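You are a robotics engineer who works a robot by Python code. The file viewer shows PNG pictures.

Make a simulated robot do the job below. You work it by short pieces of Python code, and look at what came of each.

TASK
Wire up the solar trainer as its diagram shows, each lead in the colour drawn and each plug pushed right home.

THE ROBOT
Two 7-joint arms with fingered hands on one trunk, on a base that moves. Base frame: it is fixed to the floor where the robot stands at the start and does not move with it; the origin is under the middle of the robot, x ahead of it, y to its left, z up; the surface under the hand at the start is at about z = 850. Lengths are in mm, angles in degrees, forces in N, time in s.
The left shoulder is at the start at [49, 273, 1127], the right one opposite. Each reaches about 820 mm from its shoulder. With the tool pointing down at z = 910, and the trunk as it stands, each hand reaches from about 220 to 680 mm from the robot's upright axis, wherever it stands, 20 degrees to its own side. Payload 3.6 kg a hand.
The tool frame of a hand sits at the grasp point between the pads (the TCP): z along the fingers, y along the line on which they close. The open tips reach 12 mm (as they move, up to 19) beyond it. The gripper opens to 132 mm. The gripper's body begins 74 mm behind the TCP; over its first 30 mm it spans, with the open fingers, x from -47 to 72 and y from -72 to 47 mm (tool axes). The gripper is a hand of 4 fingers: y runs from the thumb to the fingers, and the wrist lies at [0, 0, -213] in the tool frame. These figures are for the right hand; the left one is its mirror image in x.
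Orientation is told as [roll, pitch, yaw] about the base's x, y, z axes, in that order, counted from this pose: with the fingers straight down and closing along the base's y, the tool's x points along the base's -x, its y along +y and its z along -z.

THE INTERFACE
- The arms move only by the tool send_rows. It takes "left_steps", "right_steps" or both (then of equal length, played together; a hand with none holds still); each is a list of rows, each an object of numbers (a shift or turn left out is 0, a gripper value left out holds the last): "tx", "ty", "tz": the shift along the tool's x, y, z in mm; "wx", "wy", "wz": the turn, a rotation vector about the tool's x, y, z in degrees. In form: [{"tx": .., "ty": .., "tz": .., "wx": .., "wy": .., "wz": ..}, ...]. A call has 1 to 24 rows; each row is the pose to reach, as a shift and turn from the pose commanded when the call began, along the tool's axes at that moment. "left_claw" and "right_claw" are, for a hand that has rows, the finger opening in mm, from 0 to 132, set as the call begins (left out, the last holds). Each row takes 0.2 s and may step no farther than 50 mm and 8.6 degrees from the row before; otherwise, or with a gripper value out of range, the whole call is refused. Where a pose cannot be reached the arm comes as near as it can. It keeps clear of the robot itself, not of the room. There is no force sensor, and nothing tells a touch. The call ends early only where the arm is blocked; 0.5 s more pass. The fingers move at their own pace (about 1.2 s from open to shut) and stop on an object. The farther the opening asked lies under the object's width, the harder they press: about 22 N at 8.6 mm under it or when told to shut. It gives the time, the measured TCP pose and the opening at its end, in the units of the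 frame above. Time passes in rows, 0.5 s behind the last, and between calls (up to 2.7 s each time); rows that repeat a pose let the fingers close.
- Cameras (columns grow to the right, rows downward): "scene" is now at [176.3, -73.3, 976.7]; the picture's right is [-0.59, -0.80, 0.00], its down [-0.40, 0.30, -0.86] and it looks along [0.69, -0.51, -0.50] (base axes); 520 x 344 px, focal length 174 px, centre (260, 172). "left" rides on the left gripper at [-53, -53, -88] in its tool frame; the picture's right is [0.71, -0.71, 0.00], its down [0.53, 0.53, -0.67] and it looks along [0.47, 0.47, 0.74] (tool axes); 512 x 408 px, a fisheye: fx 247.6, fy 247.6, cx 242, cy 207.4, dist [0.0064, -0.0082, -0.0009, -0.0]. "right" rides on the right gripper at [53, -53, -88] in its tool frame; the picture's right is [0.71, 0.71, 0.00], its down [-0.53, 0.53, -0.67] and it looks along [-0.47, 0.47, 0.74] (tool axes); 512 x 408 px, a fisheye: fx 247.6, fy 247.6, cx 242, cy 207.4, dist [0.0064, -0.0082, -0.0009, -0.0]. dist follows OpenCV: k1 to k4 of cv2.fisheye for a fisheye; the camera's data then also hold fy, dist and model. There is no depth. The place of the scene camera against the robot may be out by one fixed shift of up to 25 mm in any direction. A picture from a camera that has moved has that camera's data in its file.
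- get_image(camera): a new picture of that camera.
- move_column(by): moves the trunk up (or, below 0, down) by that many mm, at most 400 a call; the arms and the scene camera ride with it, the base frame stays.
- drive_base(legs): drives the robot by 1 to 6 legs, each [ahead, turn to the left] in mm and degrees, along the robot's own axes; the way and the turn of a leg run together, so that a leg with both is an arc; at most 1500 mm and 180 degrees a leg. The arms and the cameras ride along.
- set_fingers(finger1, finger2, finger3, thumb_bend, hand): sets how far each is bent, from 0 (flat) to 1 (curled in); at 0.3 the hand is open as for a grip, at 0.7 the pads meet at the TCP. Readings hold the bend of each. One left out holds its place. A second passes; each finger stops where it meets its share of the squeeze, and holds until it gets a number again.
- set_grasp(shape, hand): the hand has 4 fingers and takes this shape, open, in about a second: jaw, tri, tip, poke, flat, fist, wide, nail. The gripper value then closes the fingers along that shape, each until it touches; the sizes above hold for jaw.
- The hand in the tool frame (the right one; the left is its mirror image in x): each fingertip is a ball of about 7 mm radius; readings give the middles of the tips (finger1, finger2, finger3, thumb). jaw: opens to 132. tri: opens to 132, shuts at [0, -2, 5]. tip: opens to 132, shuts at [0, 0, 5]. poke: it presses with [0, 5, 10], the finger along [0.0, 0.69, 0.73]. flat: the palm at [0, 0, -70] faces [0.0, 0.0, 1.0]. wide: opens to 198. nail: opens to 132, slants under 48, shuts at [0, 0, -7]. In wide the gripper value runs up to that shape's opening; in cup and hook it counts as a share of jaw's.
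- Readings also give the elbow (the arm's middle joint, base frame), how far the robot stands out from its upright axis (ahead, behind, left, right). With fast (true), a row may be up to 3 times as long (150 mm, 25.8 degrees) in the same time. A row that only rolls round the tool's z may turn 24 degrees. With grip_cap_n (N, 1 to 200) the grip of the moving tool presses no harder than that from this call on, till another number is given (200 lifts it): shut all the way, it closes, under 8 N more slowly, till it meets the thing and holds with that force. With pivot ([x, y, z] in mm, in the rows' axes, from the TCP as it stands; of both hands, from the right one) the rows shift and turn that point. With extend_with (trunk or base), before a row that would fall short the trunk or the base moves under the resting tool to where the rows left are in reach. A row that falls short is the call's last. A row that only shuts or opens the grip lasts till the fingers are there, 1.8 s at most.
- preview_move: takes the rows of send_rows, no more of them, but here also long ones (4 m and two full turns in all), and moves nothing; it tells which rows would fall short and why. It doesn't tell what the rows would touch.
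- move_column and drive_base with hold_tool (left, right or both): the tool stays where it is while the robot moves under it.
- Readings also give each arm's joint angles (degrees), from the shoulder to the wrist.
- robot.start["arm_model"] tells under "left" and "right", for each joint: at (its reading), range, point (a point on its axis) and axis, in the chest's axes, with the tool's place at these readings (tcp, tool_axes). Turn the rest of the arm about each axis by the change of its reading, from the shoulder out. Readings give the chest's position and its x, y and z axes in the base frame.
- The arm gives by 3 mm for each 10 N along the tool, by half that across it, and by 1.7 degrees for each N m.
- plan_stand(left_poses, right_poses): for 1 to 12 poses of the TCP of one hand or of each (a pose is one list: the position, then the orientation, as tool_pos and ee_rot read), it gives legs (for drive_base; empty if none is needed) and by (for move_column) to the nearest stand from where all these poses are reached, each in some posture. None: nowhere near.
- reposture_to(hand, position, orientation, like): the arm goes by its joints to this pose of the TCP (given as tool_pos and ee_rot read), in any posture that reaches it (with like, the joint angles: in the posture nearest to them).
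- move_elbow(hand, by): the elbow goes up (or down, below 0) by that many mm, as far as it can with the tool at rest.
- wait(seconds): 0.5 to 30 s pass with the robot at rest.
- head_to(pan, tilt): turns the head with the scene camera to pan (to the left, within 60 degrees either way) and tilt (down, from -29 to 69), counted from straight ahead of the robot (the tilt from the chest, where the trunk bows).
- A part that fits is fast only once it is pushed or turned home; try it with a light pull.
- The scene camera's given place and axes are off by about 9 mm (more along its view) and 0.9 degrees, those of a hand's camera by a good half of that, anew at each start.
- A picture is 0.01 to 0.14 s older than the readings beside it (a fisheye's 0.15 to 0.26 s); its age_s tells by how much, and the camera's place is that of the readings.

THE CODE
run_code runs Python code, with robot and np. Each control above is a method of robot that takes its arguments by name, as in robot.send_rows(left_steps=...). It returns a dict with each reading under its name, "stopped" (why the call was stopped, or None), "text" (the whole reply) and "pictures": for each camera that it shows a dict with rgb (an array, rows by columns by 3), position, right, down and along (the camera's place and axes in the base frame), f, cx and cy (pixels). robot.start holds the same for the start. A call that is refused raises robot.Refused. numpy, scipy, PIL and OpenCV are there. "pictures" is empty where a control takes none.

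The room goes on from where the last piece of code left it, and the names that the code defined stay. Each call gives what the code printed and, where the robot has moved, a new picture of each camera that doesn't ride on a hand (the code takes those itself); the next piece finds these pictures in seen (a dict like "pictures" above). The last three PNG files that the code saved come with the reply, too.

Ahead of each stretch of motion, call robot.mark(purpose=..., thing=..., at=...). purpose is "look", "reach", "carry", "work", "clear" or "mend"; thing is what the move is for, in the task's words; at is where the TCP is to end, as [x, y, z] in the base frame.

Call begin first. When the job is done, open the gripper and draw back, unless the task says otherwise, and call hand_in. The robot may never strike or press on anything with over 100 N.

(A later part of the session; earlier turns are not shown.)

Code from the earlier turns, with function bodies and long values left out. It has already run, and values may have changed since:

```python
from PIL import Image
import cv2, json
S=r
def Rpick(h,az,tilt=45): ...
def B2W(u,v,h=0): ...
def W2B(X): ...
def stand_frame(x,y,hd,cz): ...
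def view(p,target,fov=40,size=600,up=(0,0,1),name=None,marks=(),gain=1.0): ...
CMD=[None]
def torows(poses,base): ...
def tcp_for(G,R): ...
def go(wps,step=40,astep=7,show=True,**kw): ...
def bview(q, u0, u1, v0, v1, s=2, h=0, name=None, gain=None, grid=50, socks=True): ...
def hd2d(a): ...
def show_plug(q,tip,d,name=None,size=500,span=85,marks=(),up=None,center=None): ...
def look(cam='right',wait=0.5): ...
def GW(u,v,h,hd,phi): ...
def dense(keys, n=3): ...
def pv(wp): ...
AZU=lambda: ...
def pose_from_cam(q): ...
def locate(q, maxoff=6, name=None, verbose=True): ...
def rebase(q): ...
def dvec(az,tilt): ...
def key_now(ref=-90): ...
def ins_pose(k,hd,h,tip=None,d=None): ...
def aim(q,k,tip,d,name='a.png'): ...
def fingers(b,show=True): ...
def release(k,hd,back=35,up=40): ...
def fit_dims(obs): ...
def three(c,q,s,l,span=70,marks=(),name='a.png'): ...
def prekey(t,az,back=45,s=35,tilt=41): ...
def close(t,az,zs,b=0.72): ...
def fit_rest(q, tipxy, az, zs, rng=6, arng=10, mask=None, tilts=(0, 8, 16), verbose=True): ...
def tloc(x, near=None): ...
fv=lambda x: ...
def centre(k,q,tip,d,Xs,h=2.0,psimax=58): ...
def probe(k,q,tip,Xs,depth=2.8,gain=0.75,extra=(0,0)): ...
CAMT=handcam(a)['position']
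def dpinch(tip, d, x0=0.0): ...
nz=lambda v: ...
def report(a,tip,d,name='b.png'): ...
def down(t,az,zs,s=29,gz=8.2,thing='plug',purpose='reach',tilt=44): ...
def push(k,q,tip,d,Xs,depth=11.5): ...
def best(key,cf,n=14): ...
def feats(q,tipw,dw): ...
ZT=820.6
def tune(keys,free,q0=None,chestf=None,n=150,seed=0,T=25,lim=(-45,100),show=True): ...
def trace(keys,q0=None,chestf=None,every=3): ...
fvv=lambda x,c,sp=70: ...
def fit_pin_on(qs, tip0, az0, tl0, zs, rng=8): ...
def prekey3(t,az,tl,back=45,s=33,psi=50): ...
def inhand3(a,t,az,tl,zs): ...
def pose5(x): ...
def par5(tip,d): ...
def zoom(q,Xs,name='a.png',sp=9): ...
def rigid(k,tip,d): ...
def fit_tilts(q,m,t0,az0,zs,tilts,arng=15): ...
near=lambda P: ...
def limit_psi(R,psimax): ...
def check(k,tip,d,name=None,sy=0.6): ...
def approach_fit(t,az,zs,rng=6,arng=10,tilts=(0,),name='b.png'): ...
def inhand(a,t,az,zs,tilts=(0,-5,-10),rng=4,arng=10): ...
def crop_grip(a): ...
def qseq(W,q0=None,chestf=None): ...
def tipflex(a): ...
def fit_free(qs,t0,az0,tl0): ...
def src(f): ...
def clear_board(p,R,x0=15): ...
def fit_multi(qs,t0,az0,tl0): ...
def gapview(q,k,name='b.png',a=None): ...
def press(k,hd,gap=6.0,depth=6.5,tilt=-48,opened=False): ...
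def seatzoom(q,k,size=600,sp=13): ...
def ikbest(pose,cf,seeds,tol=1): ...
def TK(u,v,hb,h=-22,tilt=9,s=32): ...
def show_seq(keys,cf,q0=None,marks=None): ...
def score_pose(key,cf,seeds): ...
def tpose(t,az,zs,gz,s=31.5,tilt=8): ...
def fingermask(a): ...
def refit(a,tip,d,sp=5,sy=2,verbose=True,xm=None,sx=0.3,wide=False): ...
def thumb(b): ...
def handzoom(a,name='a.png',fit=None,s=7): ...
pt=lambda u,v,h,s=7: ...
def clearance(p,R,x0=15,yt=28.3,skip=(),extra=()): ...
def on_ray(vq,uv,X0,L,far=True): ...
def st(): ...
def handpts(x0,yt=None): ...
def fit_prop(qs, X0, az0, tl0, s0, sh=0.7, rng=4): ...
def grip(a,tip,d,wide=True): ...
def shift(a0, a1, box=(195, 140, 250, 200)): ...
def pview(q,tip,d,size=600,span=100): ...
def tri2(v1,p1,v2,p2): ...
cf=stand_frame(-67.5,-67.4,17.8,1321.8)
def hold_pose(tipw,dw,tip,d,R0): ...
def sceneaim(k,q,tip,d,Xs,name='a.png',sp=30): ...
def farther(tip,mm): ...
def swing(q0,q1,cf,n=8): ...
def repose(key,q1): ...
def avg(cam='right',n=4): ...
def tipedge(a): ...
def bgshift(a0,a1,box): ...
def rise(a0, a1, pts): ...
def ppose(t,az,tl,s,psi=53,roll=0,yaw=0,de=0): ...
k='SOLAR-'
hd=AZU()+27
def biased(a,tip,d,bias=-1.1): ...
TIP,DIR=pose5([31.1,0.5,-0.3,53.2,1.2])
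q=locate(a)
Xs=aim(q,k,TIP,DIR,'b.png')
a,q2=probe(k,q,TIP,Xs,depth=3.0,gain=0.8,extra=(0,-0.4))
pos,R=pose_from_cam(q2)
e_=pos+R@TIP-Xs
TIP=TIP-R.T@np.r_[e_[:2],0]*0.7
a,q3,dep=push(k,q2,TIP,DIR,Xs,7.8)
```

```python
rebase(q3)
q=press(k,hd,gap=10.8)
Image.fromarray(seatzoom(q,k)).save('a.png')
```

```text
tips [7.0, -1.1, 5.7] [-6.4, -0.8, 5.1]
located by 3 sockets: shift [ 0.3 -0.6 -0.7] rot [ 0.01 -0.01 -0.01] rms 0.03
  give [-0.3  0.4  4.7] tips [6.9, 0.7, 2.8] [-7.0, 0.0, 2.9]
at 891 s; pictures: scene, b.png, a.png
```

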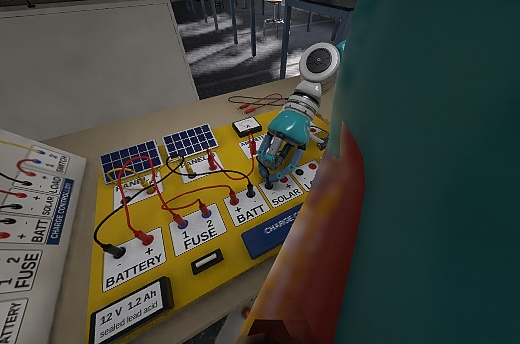

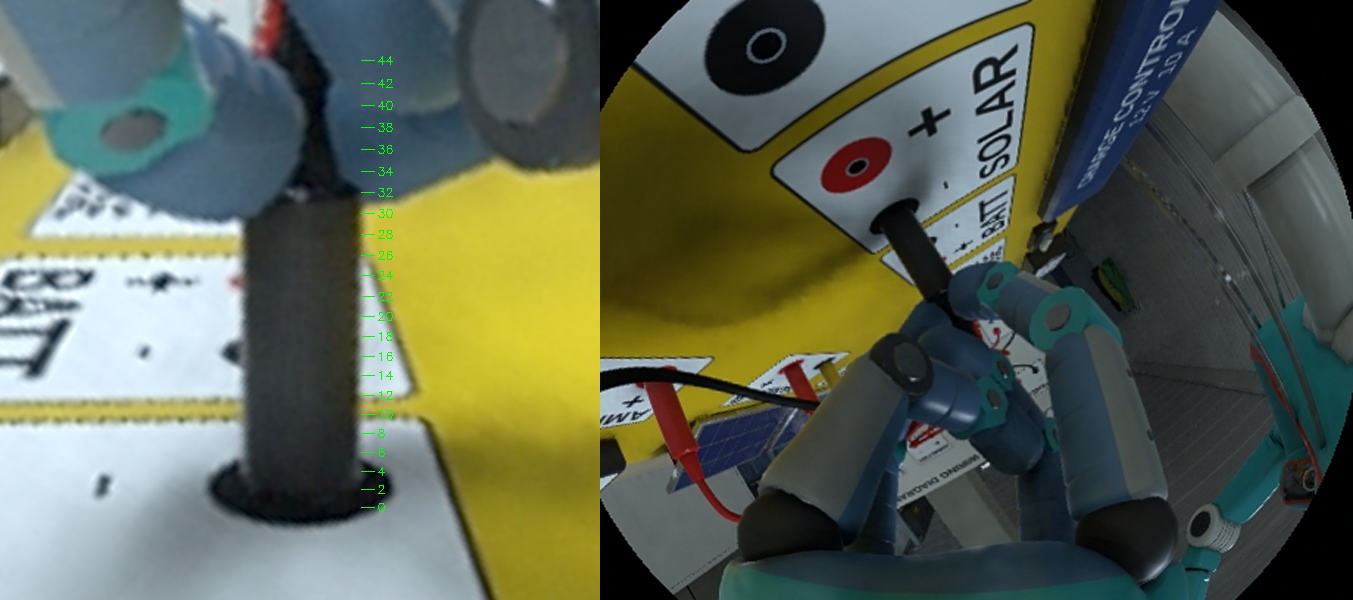

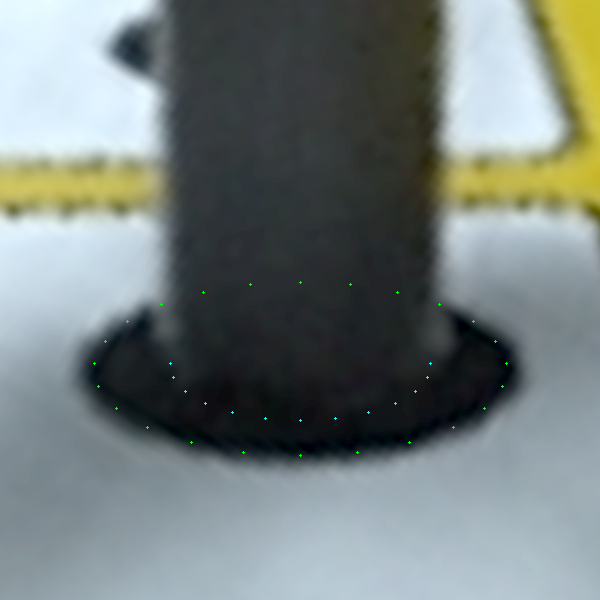

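```python
q=release(k,hd,back=38,up=28); st()
sc_=avg('scene',3); im1,_=view(sc_,B2W(370,50,50),36,700,gain=1.5)
Image.fromarray(np.hstack([im1,cv2.resize(q['rgb'],(878,700),interpolation=cv2.INTER_CUBIC)])).save('a.png'); print(np.round(key_now(-70)))
```

```text
located by 2 sockets: shift [-1.  -0.4 -0.8] rot [0.05 0.02 0.01] rms 0.03
[[19.2, 0.5, 5.0], [-0.9, -5.2, -21.5], [-19.1, 0.0, 5.1], [-0.2, 23.2, -38.8]] [0.62, 0.86, 0.62, 1.0]
[328.  16.  59. -78.  93.]
at 895 s; pictures: scene, a.png
```

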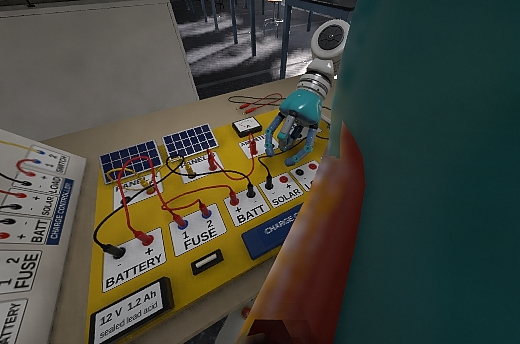

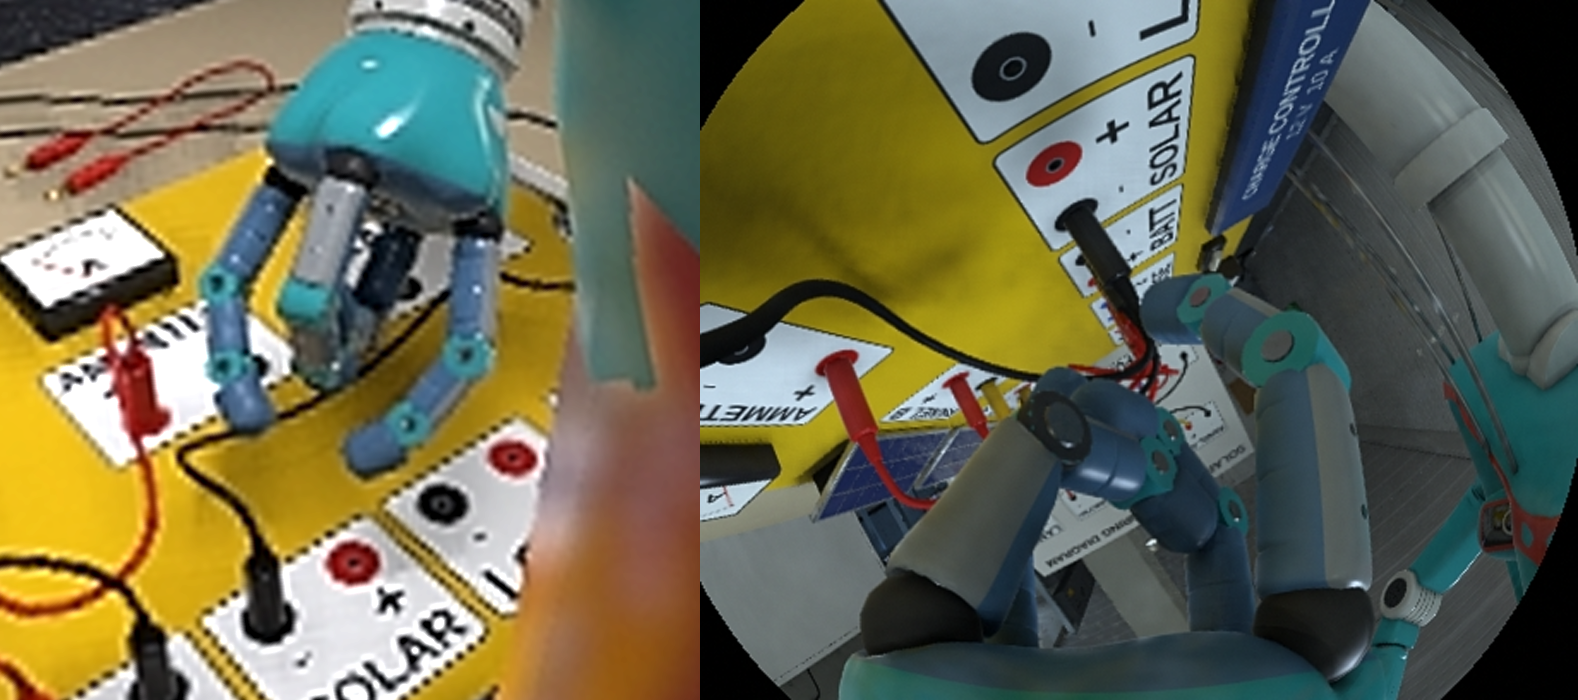

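```python
q0=np.array(S['right_joint angles']); print(q0)
kv=(668,42,25,AZU()-25,12); q1=ikbest(GW(*kv),cf,[[-34,58,-4,92,42,-87,-24]])[0][2]; print(q1); swing(q0,q1,cf,10)
K=[key_now(-70),(385,20,95,AZU()+20,80),(520,30,85,AZU()+0,45),(620,40,50,AZU()-18,20),kv]; show_seq(K,cf)
```

```text
[-26.6  57.8  -9.6 114.4  99.  -59.9 -88.5]
[-37, 67, -5, 107, 46, -88, -20]
[331.  15.  64.] ('SOLAR-', (30.0, 'f3')) | [363.  13.  45.] ('board', (32.0, 'f3')) | [397.  12.  30.] ('board', (13.9, 'f3')) | [434.  13.  17.] ('board', (-0.4, 'f3')) | [471.  15.   8.] ('board', (-7.1, 'f3')) | [510.  18.   3.] ('board', (-7.2, 'f3')) | [550.  23.   3.] ('board', (-7.2, 'f3')) | [589.  28.   7.] ('board', (13.9, 'f2')) | [627.  34.  15.] ('board', (27.8, 'f2')) | [664.  41.  28.] ('table', (46.4, 'f3')) | 
    [385  20  95 -85  80] [-42  68   2 126  91 -53 -74] min|q6| 53 step 6 err 0 margin 18 elbow [ 702 -109  393]
    [ 520   30   85 -105   45] [-55  67  13 133  56 -69 -37] min|q6| 51 step 7 err 0 margin 11 elbow [ 714 -149  421]
    [ 620   40   50 -123   20] [-43  66   2 119  45 -88 -22] min|q6| 74 step 5 err 0 margin 12 elbow [ 702 -122  385]
    [ 668   42   25 -130   12] [-37  67  -5 107  46 -88 -20] min|q6| 88 step 7 err 0 margin 26 elbow [ 695 -102  375]
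at 895 s; pictures: none, as the robot has not moved
```

```python
robot.mark(purpose="reach",thing="long black lead, second plug",at=list(GW(676,35,-22,AZU()-27,9)[0].round()))
K=[key_now(-70),(385,12,85,AZU()+22,80),(510,20,78,AZU()+8,45),(610,35,55,AZU()-15,20),(660,42,32,AZU()-25,13)]
go(dense(K),step=36,astep=7.5)
a=look(); q=locate(a); a_far=q
Image.fromarray(np.hstack([bview(q,560,760,-60,140,s=3.6,h=-25,grid=20),cv2.resize(a['rgb'],(904,720),interpolation=cv2.INTER_CUBIC)])).save('a.png')
```

```text
t 898.0 stop None pos [170.3, -627.5, 887.2] [-31.9, 0.3, -39.7] q [-38.1, 69.9, -5.1, 109.8, 48.4, -87.3, -17.6] elb [26.6, -630.5, 1238.2] chest [-63.9, -67.3, 1321.6] [-67.5, -67.4, 17.8]
  meas-cmd [-0.7  0.7  0.5] [ 0.3  0.2 -0.1]
located by 2 sockets: shift [-1.3 -0.3 -0.5] rot [ 0.04 -0.   -0.04] rms 0.02
at 898 s; pictures: scene, a.png
```

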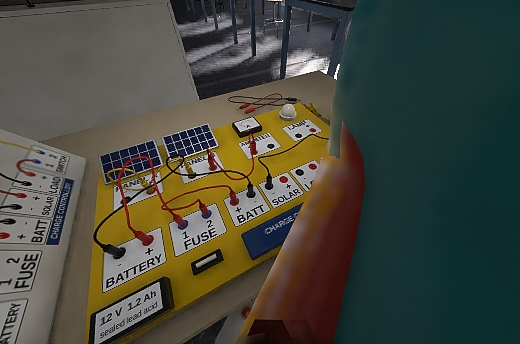

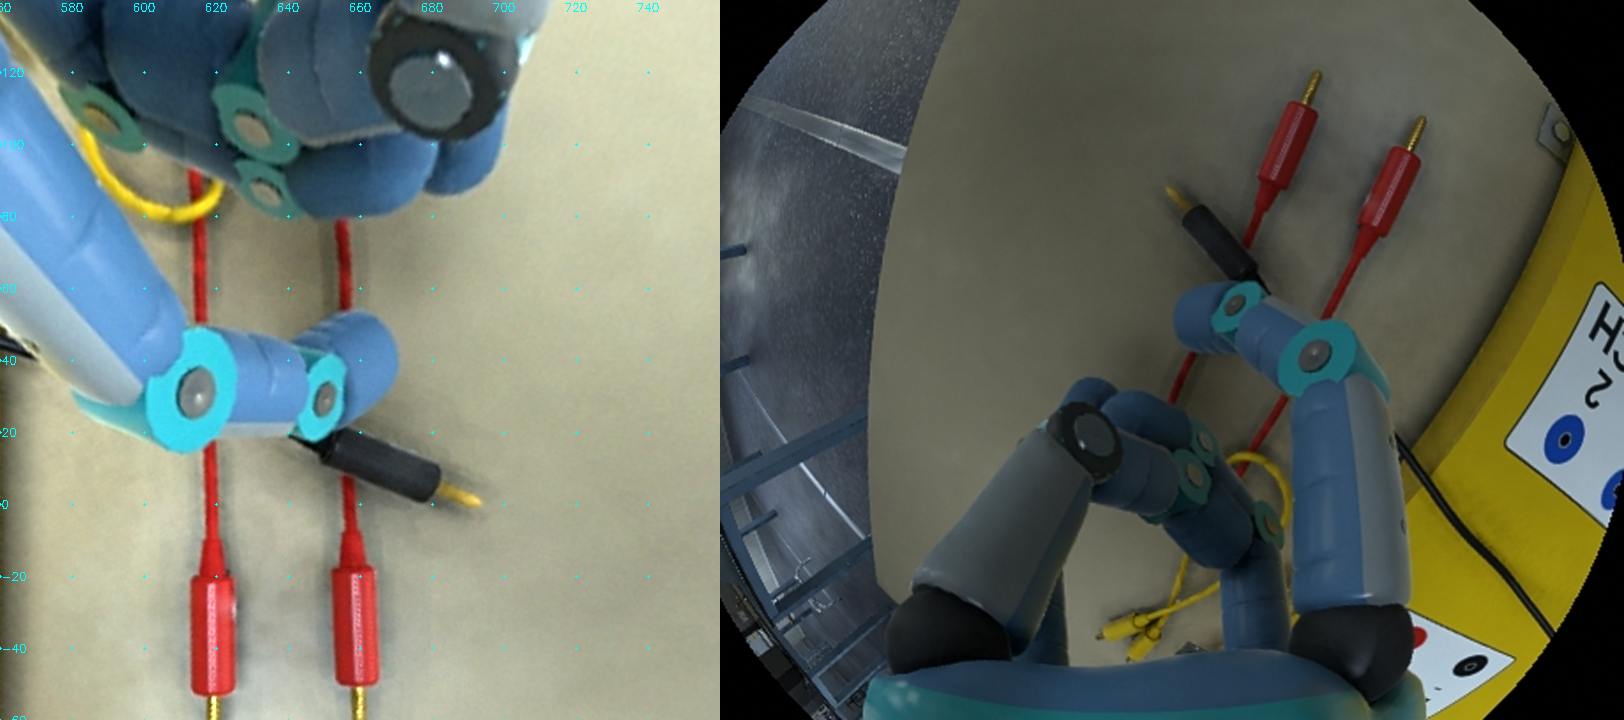

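```python
def sharp(q,n=4):
    aa=avg(q['cam'],n); o={k_:v for k_,v in q.items() if not isinstance(k_,tuple)}; o['rgb']=aa['rgb']; return o
a_far=sharp(q); rebase(q)
f_,t,az,tl=fit_rest(a_far,B2W(693,0,-25),AZU()-21,ZT,mask=fingermask(a_far),tilts=(0,4,8,12)); print(W2B(t).round(1),round(az-AZU(),1),tl)
fingers(0.648,False)
b=W2B(t-36*hd2d(az))
go(dense([key_now(-125),(b[0],b[1],-2,az+3,14)]),step=20,show=False)
a=look(); q=locate(a); a_mid=sharp(q)
for vs in ([(a_mid,fingermask(a_mid),1)],): f_,t,az,tl=fit_rest(a_mid,t,az,ZT,mask=fingermask(a_mid),tilts=(0,3,6,9,12),rng=3,arng=5); print(W2B(t).round(1),round(az-AZU(),1),tl)
t2,az2,tl2=fit_free([(a_far,fingermask(a_far),1),(a_mid,fingermask(a_mid),1)],t,az,tl)
Image.fromarray(np.hstack([show_plug(a_far,t,dvec(az,tl),size=600,span=90),show_plug(a_mid,t,dvec(az,tl),size=600,span=90)])).save('a.png')
```

```text
fit by tilt [(0, 52.8), (4, 54.7), (8, 55.9), (12, 56.0)]
[ 6.937e+02  4.000e-01 -2.760e+01] -19.7 12
located by 1 sockets: shift [-0.2 -0.4 -0.6] rot [ 0.02 -0.02 -0.01] rms 0.01
  fit by tilt [(0, 41.4), (3, 42.9), (6, 44.9), (9, 45.9), (12, 45.5)]
[ 6.934e+02  3.000e-01 -2.680e+01] -21.1 9
  two-view: tip [ 6.933e+02  2.000e-01 -2.640e+01] heading -19.9 tilt 10.9 axis over table at s=32 9.5 score 101.0
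at 901 s; pictures: scene, a.png
```

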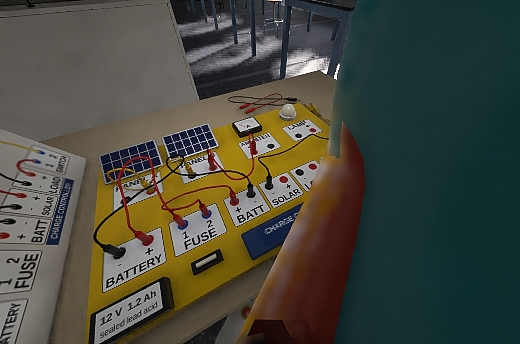

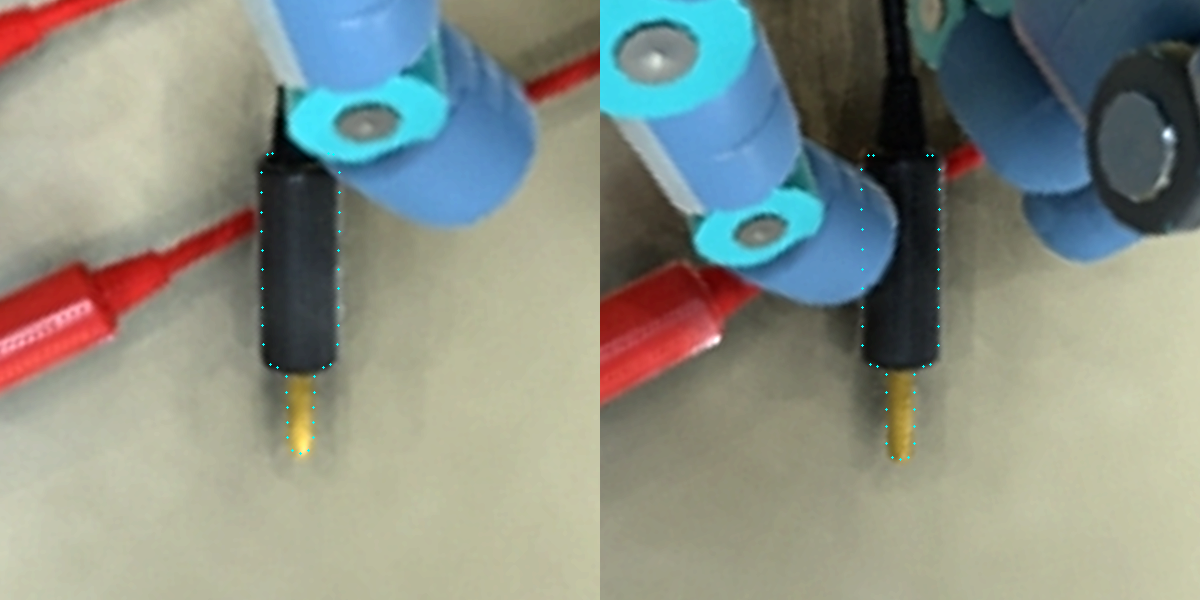

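```python
tK,azK,tlK=t2,az2,10.0
Tn,Dn=pose5([27,0.5,0,53,0])
seeds=[S['right_joint angles'],[-25,52,-13,112,98,-58,-92],[20,40,-60,110,100,60,-60],[40,50,-80,100,-60,-70,100],[30,60,-60,110,120,50,-40],[50,80,-100,100,150,70,-20]]
for hb in (-150,-125,-100,-80,-60,-40,-20,40,60):
    ps=ins_pose('A-',AZU()+hb,-6,Tn,Dn); print(hb,clearance(*ps,x0=11),'cam',W2B(ps[0]+ps[1]@CAMT).round())
    for bh in (17.8,33):
        print('      ',bh,ikbest(ps,stand_frame(-67.5,-67.4,bh,1321),seeds)[:2])
```

```text
-150 [('board', (13.7, 'f1')), ('A+', (32.9, 'f3')), ('BATTERY-', (39.9, 'f3'))] cam [-105.  106.   30.]
       17.8 [(30, -2, [51, -21, -27, 23, 157, 104, -45], [151, -60, 296]), (31, -10, [64, -13, -90, 26, 50, -101, 150], [147, -26, 321])]
       33 [(0, -8, [66, 2, -105, 38, 76, -103, 164], [92, 34, 327]), (0, -4, [40, -18, 2, 37, -52, -111, 129], [121, -59, 253])]
-125 [('board', (13.7, 'f1')), ('BATTERY-', (13.7, 'palm')), ('A+', (28.8, 'f3'))] cam [-92.  56.  30.]
       17.8 [(0, -5, [42, -18, -43, 35, -27, -101, 121], [179, -73, 259]), (0, -4, [41, -19, -40, 35, -31, -101, 120], [179, -77, 258])]
       33 [(0, -8, [20, -15, -18, 64, -57, -105, 106], [192, -96, 198]), (0, -7, [20, -16, -18, 64, 122, 104, -74], [191, -98, 198])]
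-100 [('BATTERY-', (-3.7, 'palm')), ('board', (13.7, 'f1')), ('BATTERY+', (14.0, 'palm'))] cam [-59.  17.  30.]
       17.8 [(0, -17, [29, -4, -57, 68, -30, -98, 102], [267, -54, 204]), (0, -11, [18, -12, -41, 67, 130, 89, -89], [265, -114, 191])]
       33 [(0, -19, [9, -3, -36, 84, -50, -96, 92], [271, -82, 168]), (0, -18, [8, -5, -33, 84, -54, -94, 90], [270, -97, 168])]
-80 [('BATTERY-', (-6.6, 'camera')), ('BATTERY+', (0.6, 'palm')), ('A+', (8.4, 'f3'))] cam [-23.  -2.  30.]
       17.8 [(0, -26, [28, 9, -66, 84, -25, -89, 95], [325, -15, 200]), (0, -20, [11, -3, -45, 83, 134, 76, -104], [328, -113, 170])]
       33 [(0, -26, [0, 3, -37, 97, 131, 80, -103], [331, -90, 159]), (0, -25, [-1, 2, -36, 96, 130, 79, -104], [331, -95, 159])]
-60 [('A+', (-6.9, 'f3')), ('BATTERY-', (-5.4, 'camera')), ('BATTERY+', (-0.6, 'camera'))] cam [17. -8. 30.]
       17.8 [(0, -39, [31, 22, -75, 95, -19, -76, 91], [371, 34, 221]), (0, -22, [0, -1, -35, 94, -38, -54, 49], [367, -152, 160])]
       33 [(0, -30, [22, 34, -71, 107, -22, -85, 98], [349, 89, 223]), (0, -25, [-11, 2, -27, 105, -42, -56, 52], [374, -133, 161])]
-40 [('BATTERY+', (-13.0, 'camera')), ('A+', (-6.0, 'f3')), ('board', (12.6, 'camera'))] cam [57.  1. 30.]
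       17.8 [(0, -44, [38, 34, -83, 100, -15, -58, 89], [400, 83, 263]), (0, -28, [-1, 5, -30, 98, -11, -43, 19], [403, -137, 159])]
       33 [(0, -33, [28, 46, -80, 111, -22, -67, 98], [371, 137, 270]), (0, -31, [-15, 8, -21, 109, -17, -43, 24], [410, -121, 165])]
-20 [('F1', (-0.7, 'camera')), ('A+', (1.8, 'thumb')), ('board', (12.6, 'camera'))] cam [92. 23. 30.]
       17.8 [(0, -46, [47, 41, -94, 98, -17, -36, 91], [407, 120, 313]), (0, -38, [3, 15, -29, 97, 23, -40, -10], [432, -86, 168])]
       33 [(0, -35, [-12, 19, -20, 109, 17, -38, -3], [442, -64, 176]), (0, -33, [-14, 10, -12, 109, 22, -41, -18], [421, -105, 167])]
40 [('A+', (-6.0, 'f1')), ('B-', (9.3, 'camera')), ('board', (12.6, 'camera'))] cam [128. 135.  30.]
       17.8 [(0, -55, [43, 32, -63, 60, -60, 55, 85], [374, 99, 283]), (0, -45, [32, 22, -34, 59, 92, -70, -91], [366, 54, 237])]
       33 [(0, -63, [19, 46, -41, 81, -73, 52, 94], [397, 126, 263]), (0, -52, [13, 37, -26, 80, 94, -63, -83], [393, 90, 229])]
60 [('A+', (-6.9, 'f1')), ('panel', (-0.3, 'camera')), ('board', (12.6, 'camera'))] cam [113. 173.  30.]
       17.8 [(0, -26, [63, 18, -108, 28, -13, 73, 52], [261, 99, 329]), (0, -26, [63, 18, -108, 28, -13, 73, 52], [261, 99, 329])]
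       33 [(0, -38, [60, 47, -109, 65, -7, 51, 49], [271, 194, 376]), (0, -38, [60, 47, -109, 65, -7, 51, 49], [271, 194, 376])]
at 901 s; pictures: none, as the robot has not moved
```

```python
Tn,Dn=pose5([27,0.5,0,50,0])
for hb in (-100,-107,-114):
    ps=ins_pose('A-',AZU()+hb,-6,Tn,Dn); print(hb,clearance(*ps,x0=11),ikbest(ps,cf,[[29,-4,-57,68,-30,-98,102]]))
A0=AZU()
K=[(667,10,-22,A0-15,15),(655,15,35,A0-22,15),(520,45,120,A0-35,20),(350,70,190,A0-60,35),(190,90,200,A0-88,55),(60,108,150,A0-103,78),(13,110,55,A0-108,95)]
show_seq(K,cf)
K=[(667,10,-22,A0-15,15),(655,15,35,A0-22,15),(520,55,110,A0-38,25),(360,85,170,A0-70,45),(200,100,190,A0-98,60),(70,112,150,A0-108,78),(13,110,55,A0-108,95)]
show_seq(K,cf)
```

```text
-100 [('BATTERY-', (1.6, 'palm')), ('board', (13.7, 'f1')), ('BATTERY+', (17.7, 'palm'))] [(0, -18, [28, -3, -55, 70, -28, -97, 100], [270, -53, 204])]
-107 [('BATTERY-', (5.9, 'palm')), ('board', (13.7, 'f1')), ('A+', (23.2, 'f3'))] [(0, -15, [30, -7, -52, 63, -28, -100, 105], [249, -60, 213])]
-114 [('BATTERY-', (8.9, 'palm')), ('board', (13.7, 'f1')), ('A+', (26.0, 'f3'))] [(0, -12, [33, -11, -48, 55, -29, -101, 109], [227, -65, 224])]
    [ 655   15   35 -127   15] [-44  71  -5 115  46 -82 -15] min|q6| 80 step 5 err 0 margin 22 elbow [ 706 -109  407]
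    [ 520   45  120 -140   20] [-25  82  -8 130  69 -94  12] min|q6| 86 step 6 err 0 margin 14 elbow [682 -26 428]
    [ 350   70  190 -165   35] [ 14  79 -24 137  83 -96  58] min|q6| 94 step 10 err 0 margin 7 elbow [618  61 411]
    [ 190   90  200 -193   55] [  49   57  -55  134   64 -101  111] min|q6| 95 step 11 err 0 margin 5 elbow [464 144 385]
    [  60  108  150 -208   78] [  69   27  -83  106   47 -106  137] min|q6| 102 step 10 err 0 margin 9 elbow [280 134 386]
    [  13  110   55 -213   95] [  66    4  -98   71   37 -103  142] min|q6| 103 step 15 err 0 margin 10 elbow [195  52 333]
    [ 655   15   35 -127   15] [-44  71  -5 115  46 -82 -15] min|q6| 80 step 5 err 0 margin 22 elbow [ 706 -109  407]
    [ 520   55  110 -143   25] [-30  78  -1 128  67 -92  10] min|q6| 86 step 8 err 0 margin 16 elbow [689 -48 414]
    [ 360   85  170 -175   45] [ -1  77 -14 140  70 -90  64] min|q6| 88 step 10 err 0 margin 4 elbow [643  26 397]
    [ 200  100  190 -203   60] [  45   54  -53  135   56 -108  119] min|q6| 93 step 12 err 0 margin 2 elbow [464 134 359]
    [  70  112  150 -213   78] [  66   28  -80  105   47 -109  139] min|q6| 109 step 10 err 0 margin 6 elbow [287 132 374]
    [  13  110   55 -213   95] [  65    4  -96   71   35 -103  141] min|q6| 103 step 14 err 0 margin 7 elbow [198  52 329]
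at 901 s; pictures: none, as the robot has not moved
```

```python
fingers(0.655,False)
rebase(q); t,az,tl=tK.copy(),azK,tlK; d=dvec(az,tl)
G=t-27*d; print('axis over table',G[2]-ZT); G[2]=ZT+8.2; R=Rpick('right',az+5,90-51-tl)
robot.mark(purpose="reach",thing="long black lead, second plug",at=list(tcp_for(G,R).round()))
go([(tcp_for(G+[0,0,10],R),R),(tcp_for(G,R),R)],step=8,show=False)
a1=look(); q=locate(a1); st(); tip,dd,q=inhand(a1,t,az,ZT,tilts=(7,10,13),rng=2,arng=5); print(par5(tip,dd).round(1))
```

```text
axis over table 8.158162873937385
located by 1 sockets: shift [-0.3  0.3  0.2] rot [-0.01  0.02 -0.01] rms 0.01
[[15.7, 0.1, 5.2], [-0.9, -5.2, -21.5], [-14.6, -0.1, 4.6], [-0.7, 24.0, -38.0]] [0.64, 0.86, 0.65, 1.0]
  fit by tilt [(7, 41.0), (10, 39.7), (13, 39.6)]
  tip in tool [ -0.9 -21.6  23.2] dir [ 0.049 -0.808  0.587] G over surface 9.2 tilt 7 give [ 0.  -0.1  1. ]
  along 28.1 offset x -2.3 dpinch -2.1 psi 54.0 tips [15.7, 0.1, 5.2] [-14.6, -0.1, 4.6] half 15.15
[28.2  2.  -2.3 54.   2.8]
at 904 s; pictures: scene, b.png
```

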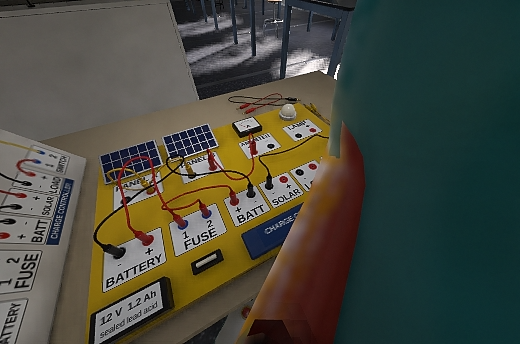

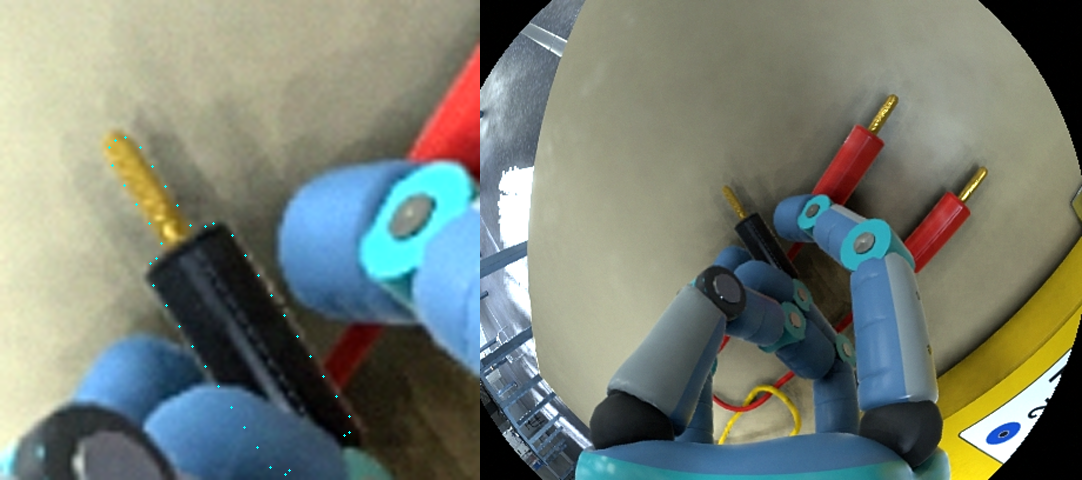

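```python
p_,Rc=CMD[0]; go([(p_-2.0*Rc[:,0]-[0,0,0.9],Rc)],show=False)
fingers(0.684)
a2=look(wait=0.7); st(); TIP,DIR=refit(a2,*pose5([28,1,0,52,2]),xm=-0.2,wide=True); print(tipedge(a2)); report(a2,TIP,DIR)
```

```text
tips [10.1, -1.2, 5.3] [-12.2, 0.3, 4.9]
[[10.1, -1.2, 5.3], [-0.9, -5.2, -21.5], [-12.2, 0.3, 4.9], [-0.1, 23.9, -38.5]] [0.68, 0.86, 0.67, 1.0]
  refit along,delta,x,psi,yaw [27.7 -3.8 -0.2 55.2  2.3] tip [  0.9 -24.9  17.7] score 33.4
(235, 325)
  along 27.7 offset x -0.2 dpinch -4.2 psi 55.0 tips [10.1, -1.2, 5.3] [-12.2, 0.3, 4.9] half 11.15
at 907 s; pictures: scene, b.png
```

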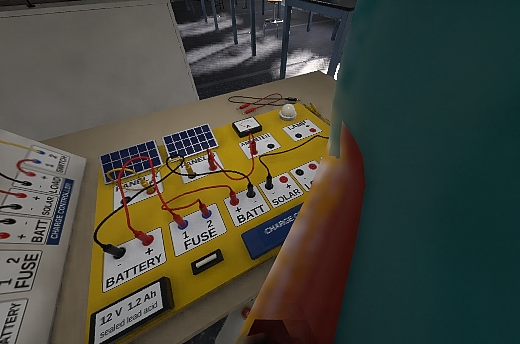

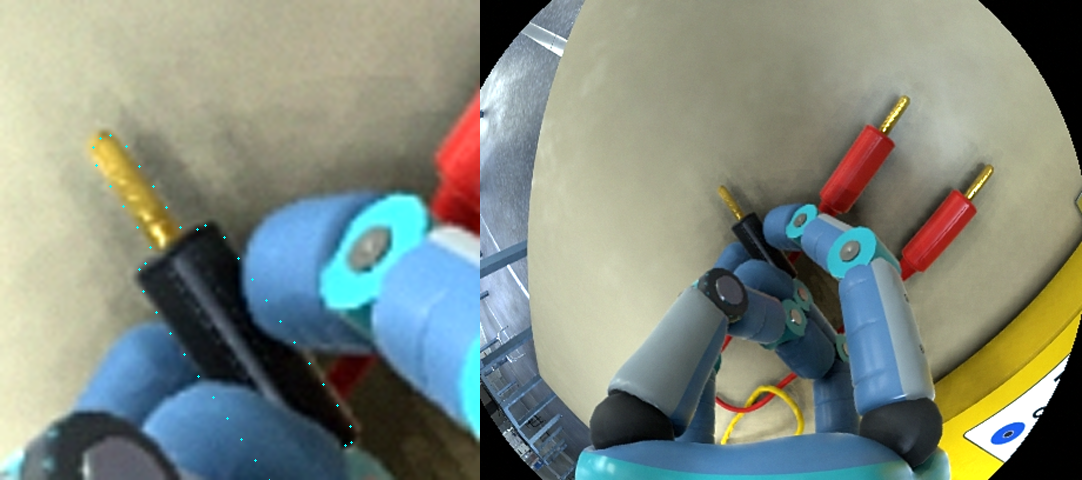

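```python
k='A-'; hd=AZU()-107
robot.mark(purpose="carry",thing="black lead plug to PANEL A -",at=list(ins_pose(k,hd,13)[0].round()))
p_,Rc=CMD[0]; go([(p_+[0,0,1.5],Rc),(p_+[0,0,4],Rc),(p_+[0,0,16],Rc)],step=5,show=False)
a=look(); st(); TIP,DIR=refit(a,TIP,DIR,xm=-0.5,wide=True); print(tipedge(a)); report(a,TIP,DIR)
```

```text
[[10.1, -1.2, 5.3], [-0.9, -5.2, -21.5], [-10.9, 0.1, 4.6], [-0.1, 23.9, -38.5]] [0.68, 0.86, 0.67, 1.0]
  refit along,delta,x,psi,yaw [28.5 -2.7 -0.5 58.7  3.4] tip [  1.2 -25.7  17.5] score 39.3
(236, 325)
  along 28.5 offset x -0.5 dpinch -3.5 psi 59.0 tips [10.1, -1.2, 5.3] [-10.9, 0.1, 4.6] half 10.5
at 909 s; pictures: scene, b.png
```

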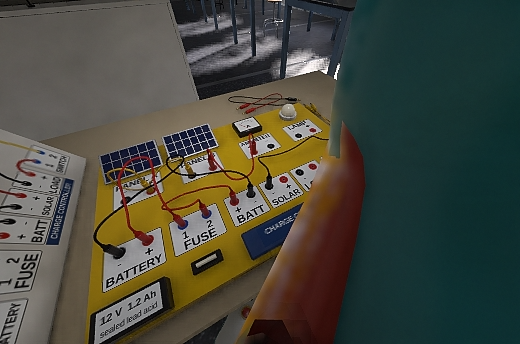

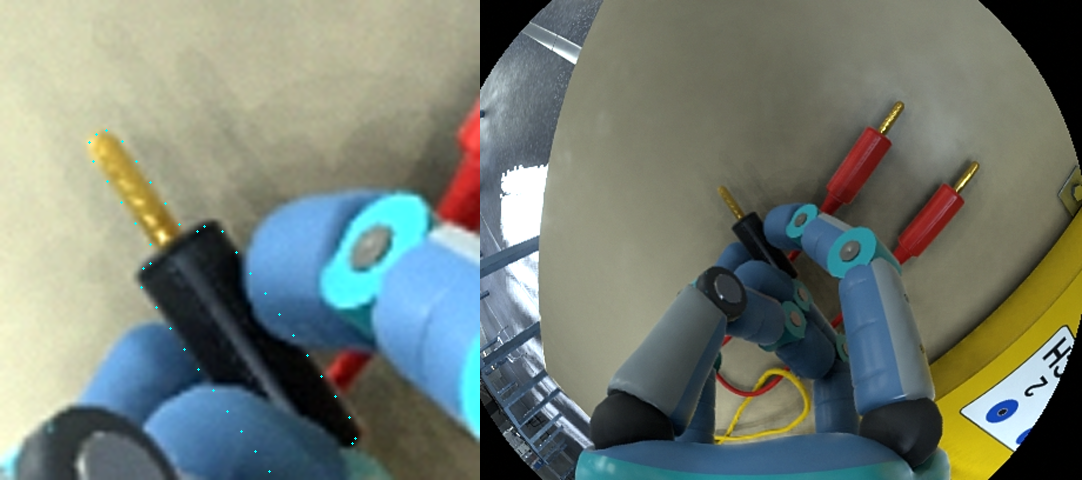

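```python
TIP,DIR=refit(a,TIP,DIR,xm=-1.3,sx=0.1,sy=1.5)
k0=key_now(-125); print(np.round(k0))
K=[k0,(650,18,40,A0-20,16),(520,50,110,A0-38,24),(360,75,165,A0-66,42),(200,95,180,A0-92,58),(70,110,155,A0-104,76),(16,110,75,A0-107,93),(13,110,25,A0-107,97)]
show_seq(K,cf)
W=dense(K); idx=np.linspace(0,len(W)-1,24).round().astype(int)
print(robot.preview_move(right_steps=torows([W[i] for i in idx],CMD[0]))['text'][:900])
```

```text
refit along,delta,x,psi,yaw [28.6 -1.1 -1.3 60.4  4.1] tip [  0.8 -25.3  18.1] score 39.3
[ 669.   11.   -7. -120.   16.]
    [ 650   18   40 -125   16] [-45  72  -4 117  46 -82 -16] min|q6| 79 step 4 err 0 margin 21 elbow [ 707 -107  413]
    [ 520   50  110 -143   24] [-29  78  -2 128  67 -93  11] min|q6| 86 step 8 err 0 margin 16 elbow [688 -46 414]
    [ 360   75  165 -171   42] [  1  76 -16 140  72 -92  60] min|q6| 90 step 11 err 0 margin 4 elbow [639  29 391]
    [ 200   95  180 -197   58] [  42   54  -52  135   55 -105  111] min|q6| 94 step 11 err 0 margin 3 elbow [473 129 352]
    [  70  110  155 -209   76] [  65   29  -78  108   46 -108  134] min|q6| 106 step 9 err 0 margin 7 elbow [297 135 374]
    [  16  110   75 -212   93] [  66    8  -94   78   36 -105  140] min|q6| 105 step 12 err 0 margin 8 elbow [208  68 338]
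    [  13  110   25 -212   97] [  61    0  -99   63   31 -100  140] min|q6| 100 step 8 err 0 margin 12 elbow [194  32 310]
every row is in reach
right fingertips at the last pose, as now bent (base frame): [[407.0, -14.0, 876.0], [381.0, -10.0, 888.0], [395.0, -32.0, 876.0], [385.0, -13.0, 922.0]]
at 909 s; pictures: scene
```

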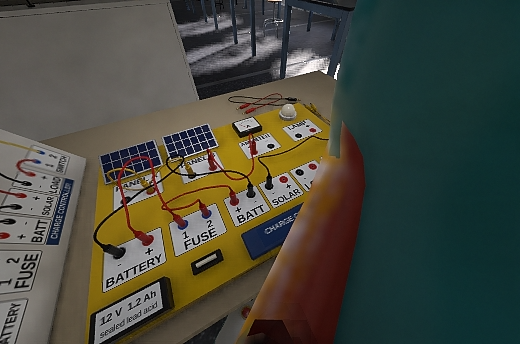

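```python
a2=a
go(dense(K[:5]),step=28,astep=6)
a=look(); st(); print(shift(a2,a,(200,150,235,180)))
sc_=avg('scene',2); im1,_=view(sc_,B2W(240,70,70),62,800,gain=1.5)
Image.fromarray(np.hstack([im1,cv2.resize(a['rgb'],(1004,800),interpolation=cv2.INTER_CUBIC)])).save('a.png')
```

```text
t 914.0 stop None pos [337.1, -199.4, 1036.0] [12.9, -0.1, -106.9] q [43.7, 55.0, -53.6, 134.7, 56.7, -104.4, 112.7] elb [306.7, -469.5, 1208.7] chest [-63.1, -67.8, 1320.4] [-67.5, -67.4, 17.8]
  meas-cmd [ 1.6 -1.2  0.7] [-0.1  0.1 -0.3]
[[10.1, -1.2, 5.3], [-0.9, -5.2, -21.5], [-10.9, 0.1, 4.6], [-0.1, 23.9, -38.5]] [0.68, 0.86, 0.67, 1.0]
[10.55 -1.2 ]
at 915 s; pictures: scene, a.png
```

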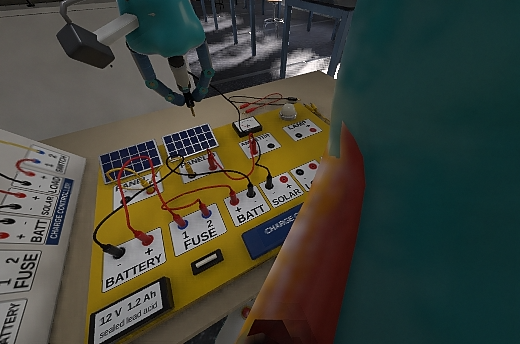

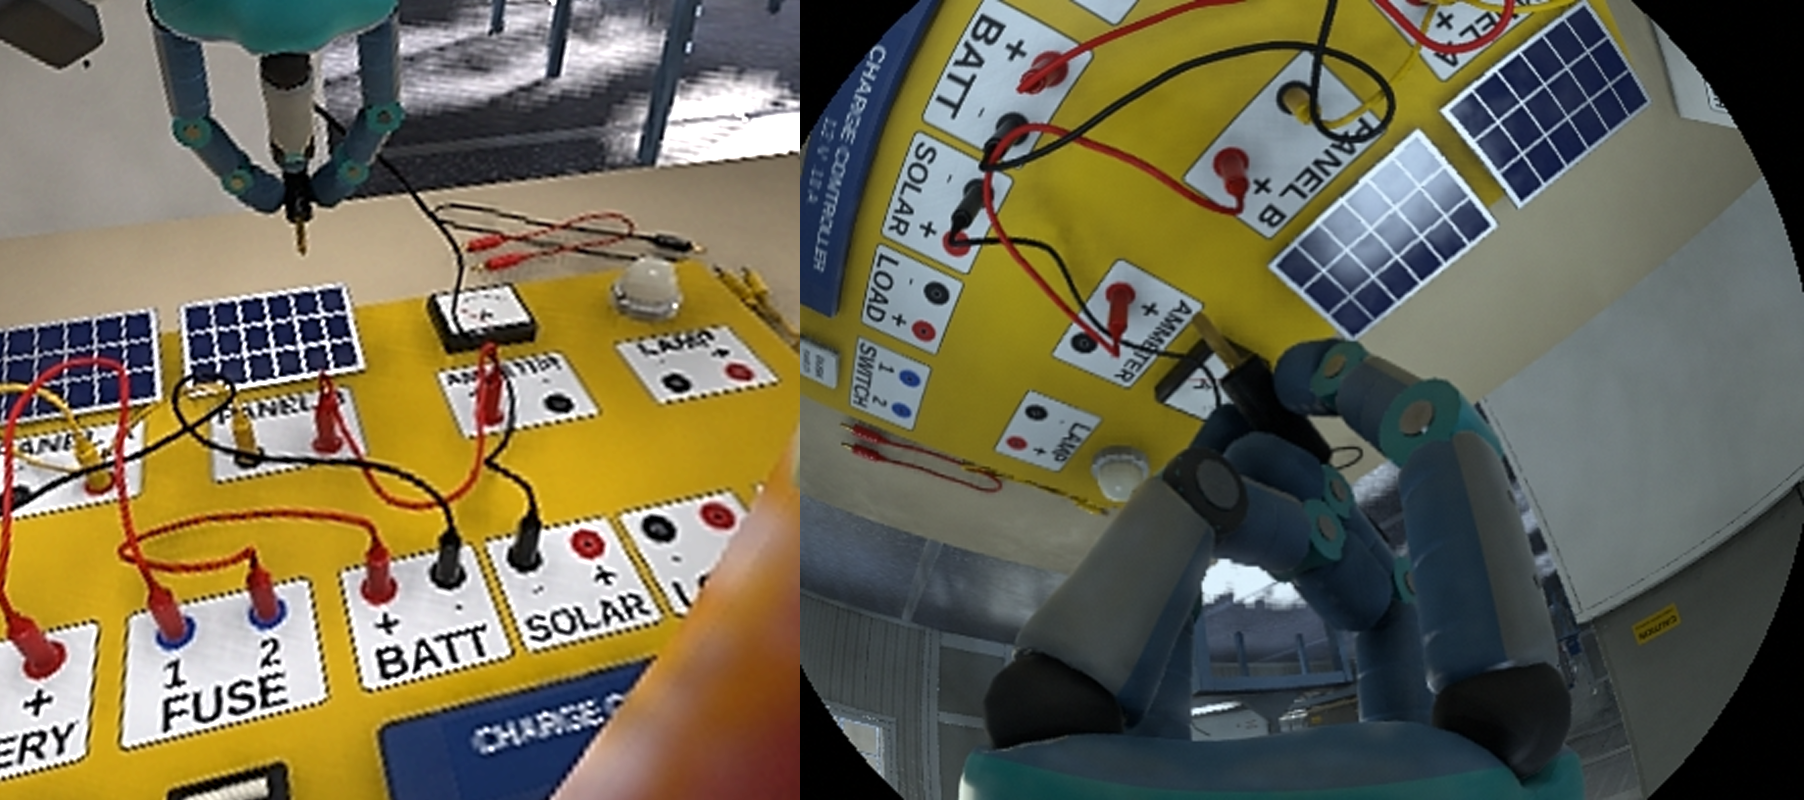

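```python
k0=key_now(-197); K=[k0,(205,100,260,k0[3],56),(185,100,335,k0[3],54)]
show_seq(K,cf); print(pv(dense(K)))
go(dense(K),step=25,astep=6)
a=look(); st()
sc_=avg('scene',2); im1,_=view(sc_,B2W(260,70,110),62,800,gain=1.5)
Image.fromarray(np.hstack([im1,cv2.resize(a['rgb'],(1004,800),interpolation=cv2.INTER_CUBIC)])).save('a.png')
```

```text
[ 205  100  260 -197   56] [ 74  69 -71 138  79 -89 118] min|q6| 89 step 6 err 0 margin 6 elbow [474 157 504]
    [ 185  100  335 -197   54] [ 86  70 -69 132  95 -92 116] min|q6| 90 step 8 err 0 margin 8 elbow [459 155 554]
  preview 6 rows: every row is in reach
True
t 916.7 stop None pos [345.7, -186.2, 1190.0] [9.0, 0.2, -106.8] q [74.6, 65.6, -54.5, 132.0, 92.4, -101.3, 116.2] elb [340.8, -458.7, 1360.9] chest [-63.3, -68.2, 1321.9] [-67.5, -67.4, 17.8]
  meas-cmd [ 1.3 -1.2 -0.4] [ 0.2 -0.1 -0.2]
[[10.1, -1.2, 5.3], [-0.9, -5.2, -21.5], [-10.9, 0.1, 4.6], [-0.1, 23.9, -38.5]] [0.68, 0.86, 0.67, 1.0]
at 918 s; pictures: scene, a.png
```

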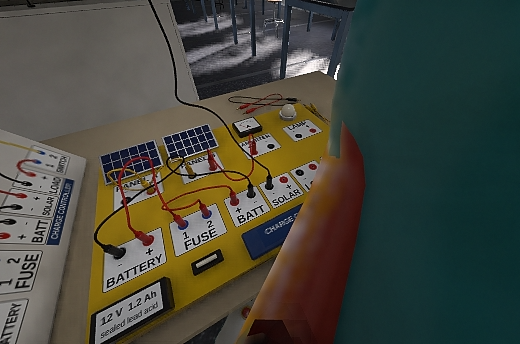

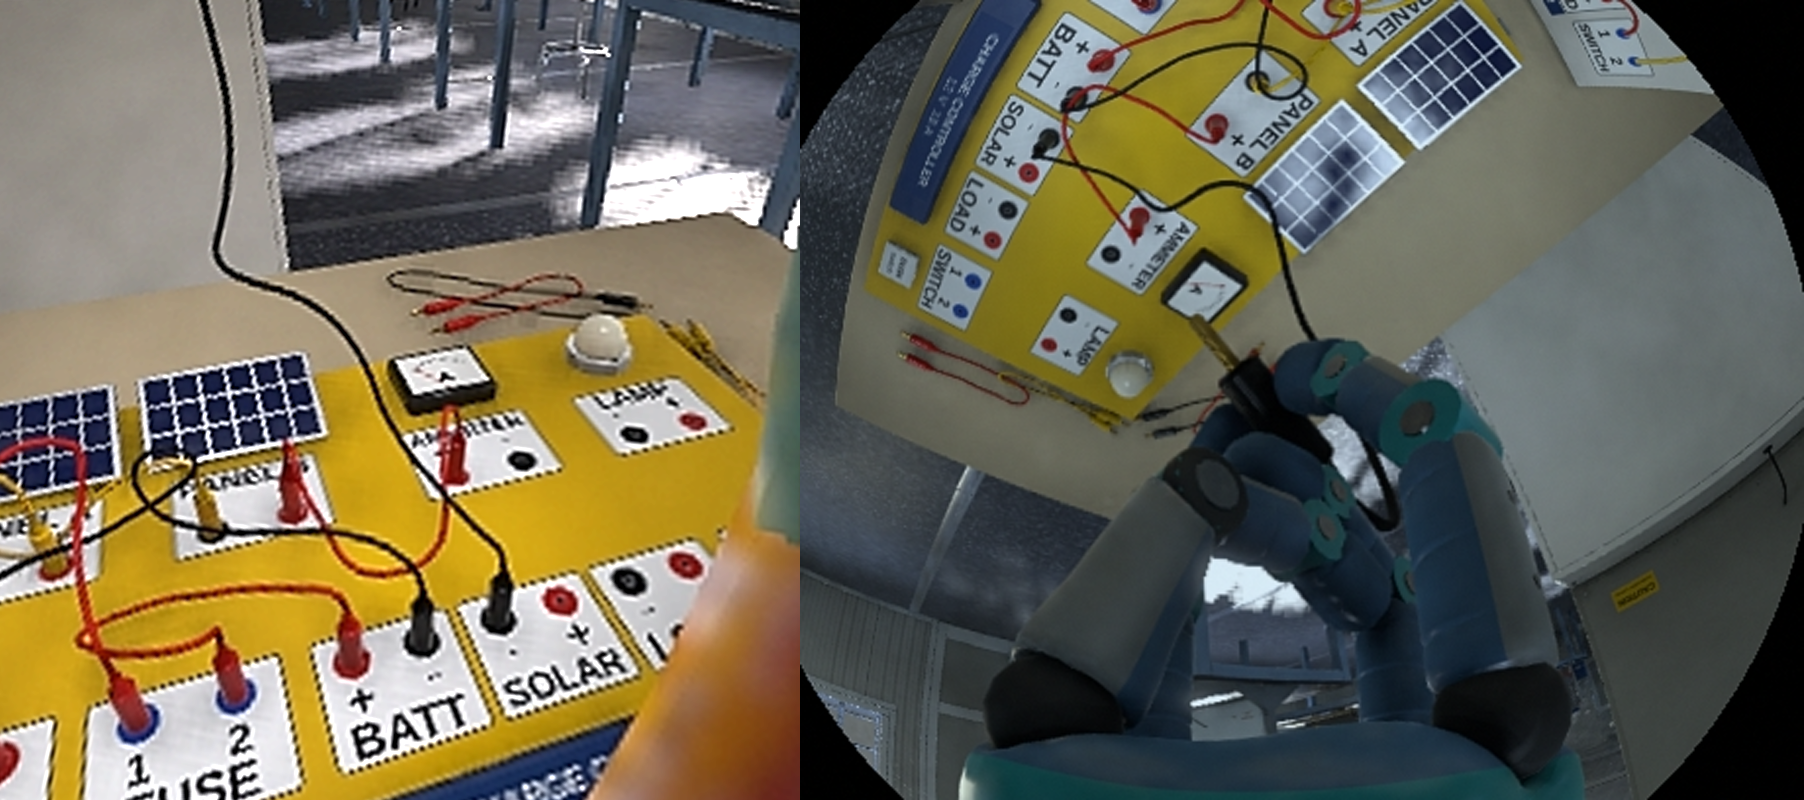

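```python
k0=key_now(-197); K=[k0,(95,105,262,A0-100,64),(32,110,160,A0-106,82),(15,110,80,A0-107,96)]
show_seq(K,cf); W=dense(K); print(pv(W))
go(W,step=28,astep=6)
a=look(); q=locate(a); st(); TIP,DIR=refit(a,TIP,DIR,xm=-1.3,sx=0.1,sy=1.5,wide=True); report(a,TIP,DIR)
sc_=avg('scene',2); im1,_=view(sc_,B2W(90,70,60),55,800,gain=1.5,name='a.png')
```

```text
[  95  105  262 -205   64] [ 92  47 -88 120  79 -88 135] min|q6| 88 step 8 err 0 margin 14 elbow [332 162 541]
    [  32  110  160 -211   82] [  89   20 -101   98   64  -93  149] min|q6| 89 step 10 err 0 margin 22 elbow [212 118 473]
    [  15  110   80 -212   96] [  80    3 -112   76   55  -96  152] min|q6| 94 step 9 err 0 margin 19 elbow [163  58 398]
  preview 10 rows: every row is in reach
True
t 920.5 stop None pos [396.9, -23.1, 933.2] [51.4, 0.1, -122.0] q [73.5, 5.4, -103.2, 76.5, 45.9, -102.6, 146.9] elb [312.9, -177.6, 1216.7] chest [-62.0, -67.0, 1319.1] [-67.5, -67.4, 17.8]
  meas-cmd [ 2.5 -1.9 -0.4] [-0.1 -0.4 -0.4]
located by 1 sockets: shift [ 0.2  0.5 -0.4] rot [ 0.02 -0.    0.01] rms 0.01
[[10.1, -1.2, 5.3], [-0.9, -5.2, -21.5], [-10.9, 0.1, 4.6], [-0.1, 23.9, -38.5]] [0.68, 0.86, 0.67, 1.0]
  refit along,delta,x,psi,yaw [28.1  0.3 -1.3 62.8  1.7] tip [ -0.4 -24.9  18.1] score 35.1
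  along 28.1 offset x -1.3 dpinch -2.1 psi 63.0 tips [10.1, -1.2, 5.3] [-10.9, 0.1, 4.6] half 10.5
at 921 s; pictures: scene, b.png, a.png
```

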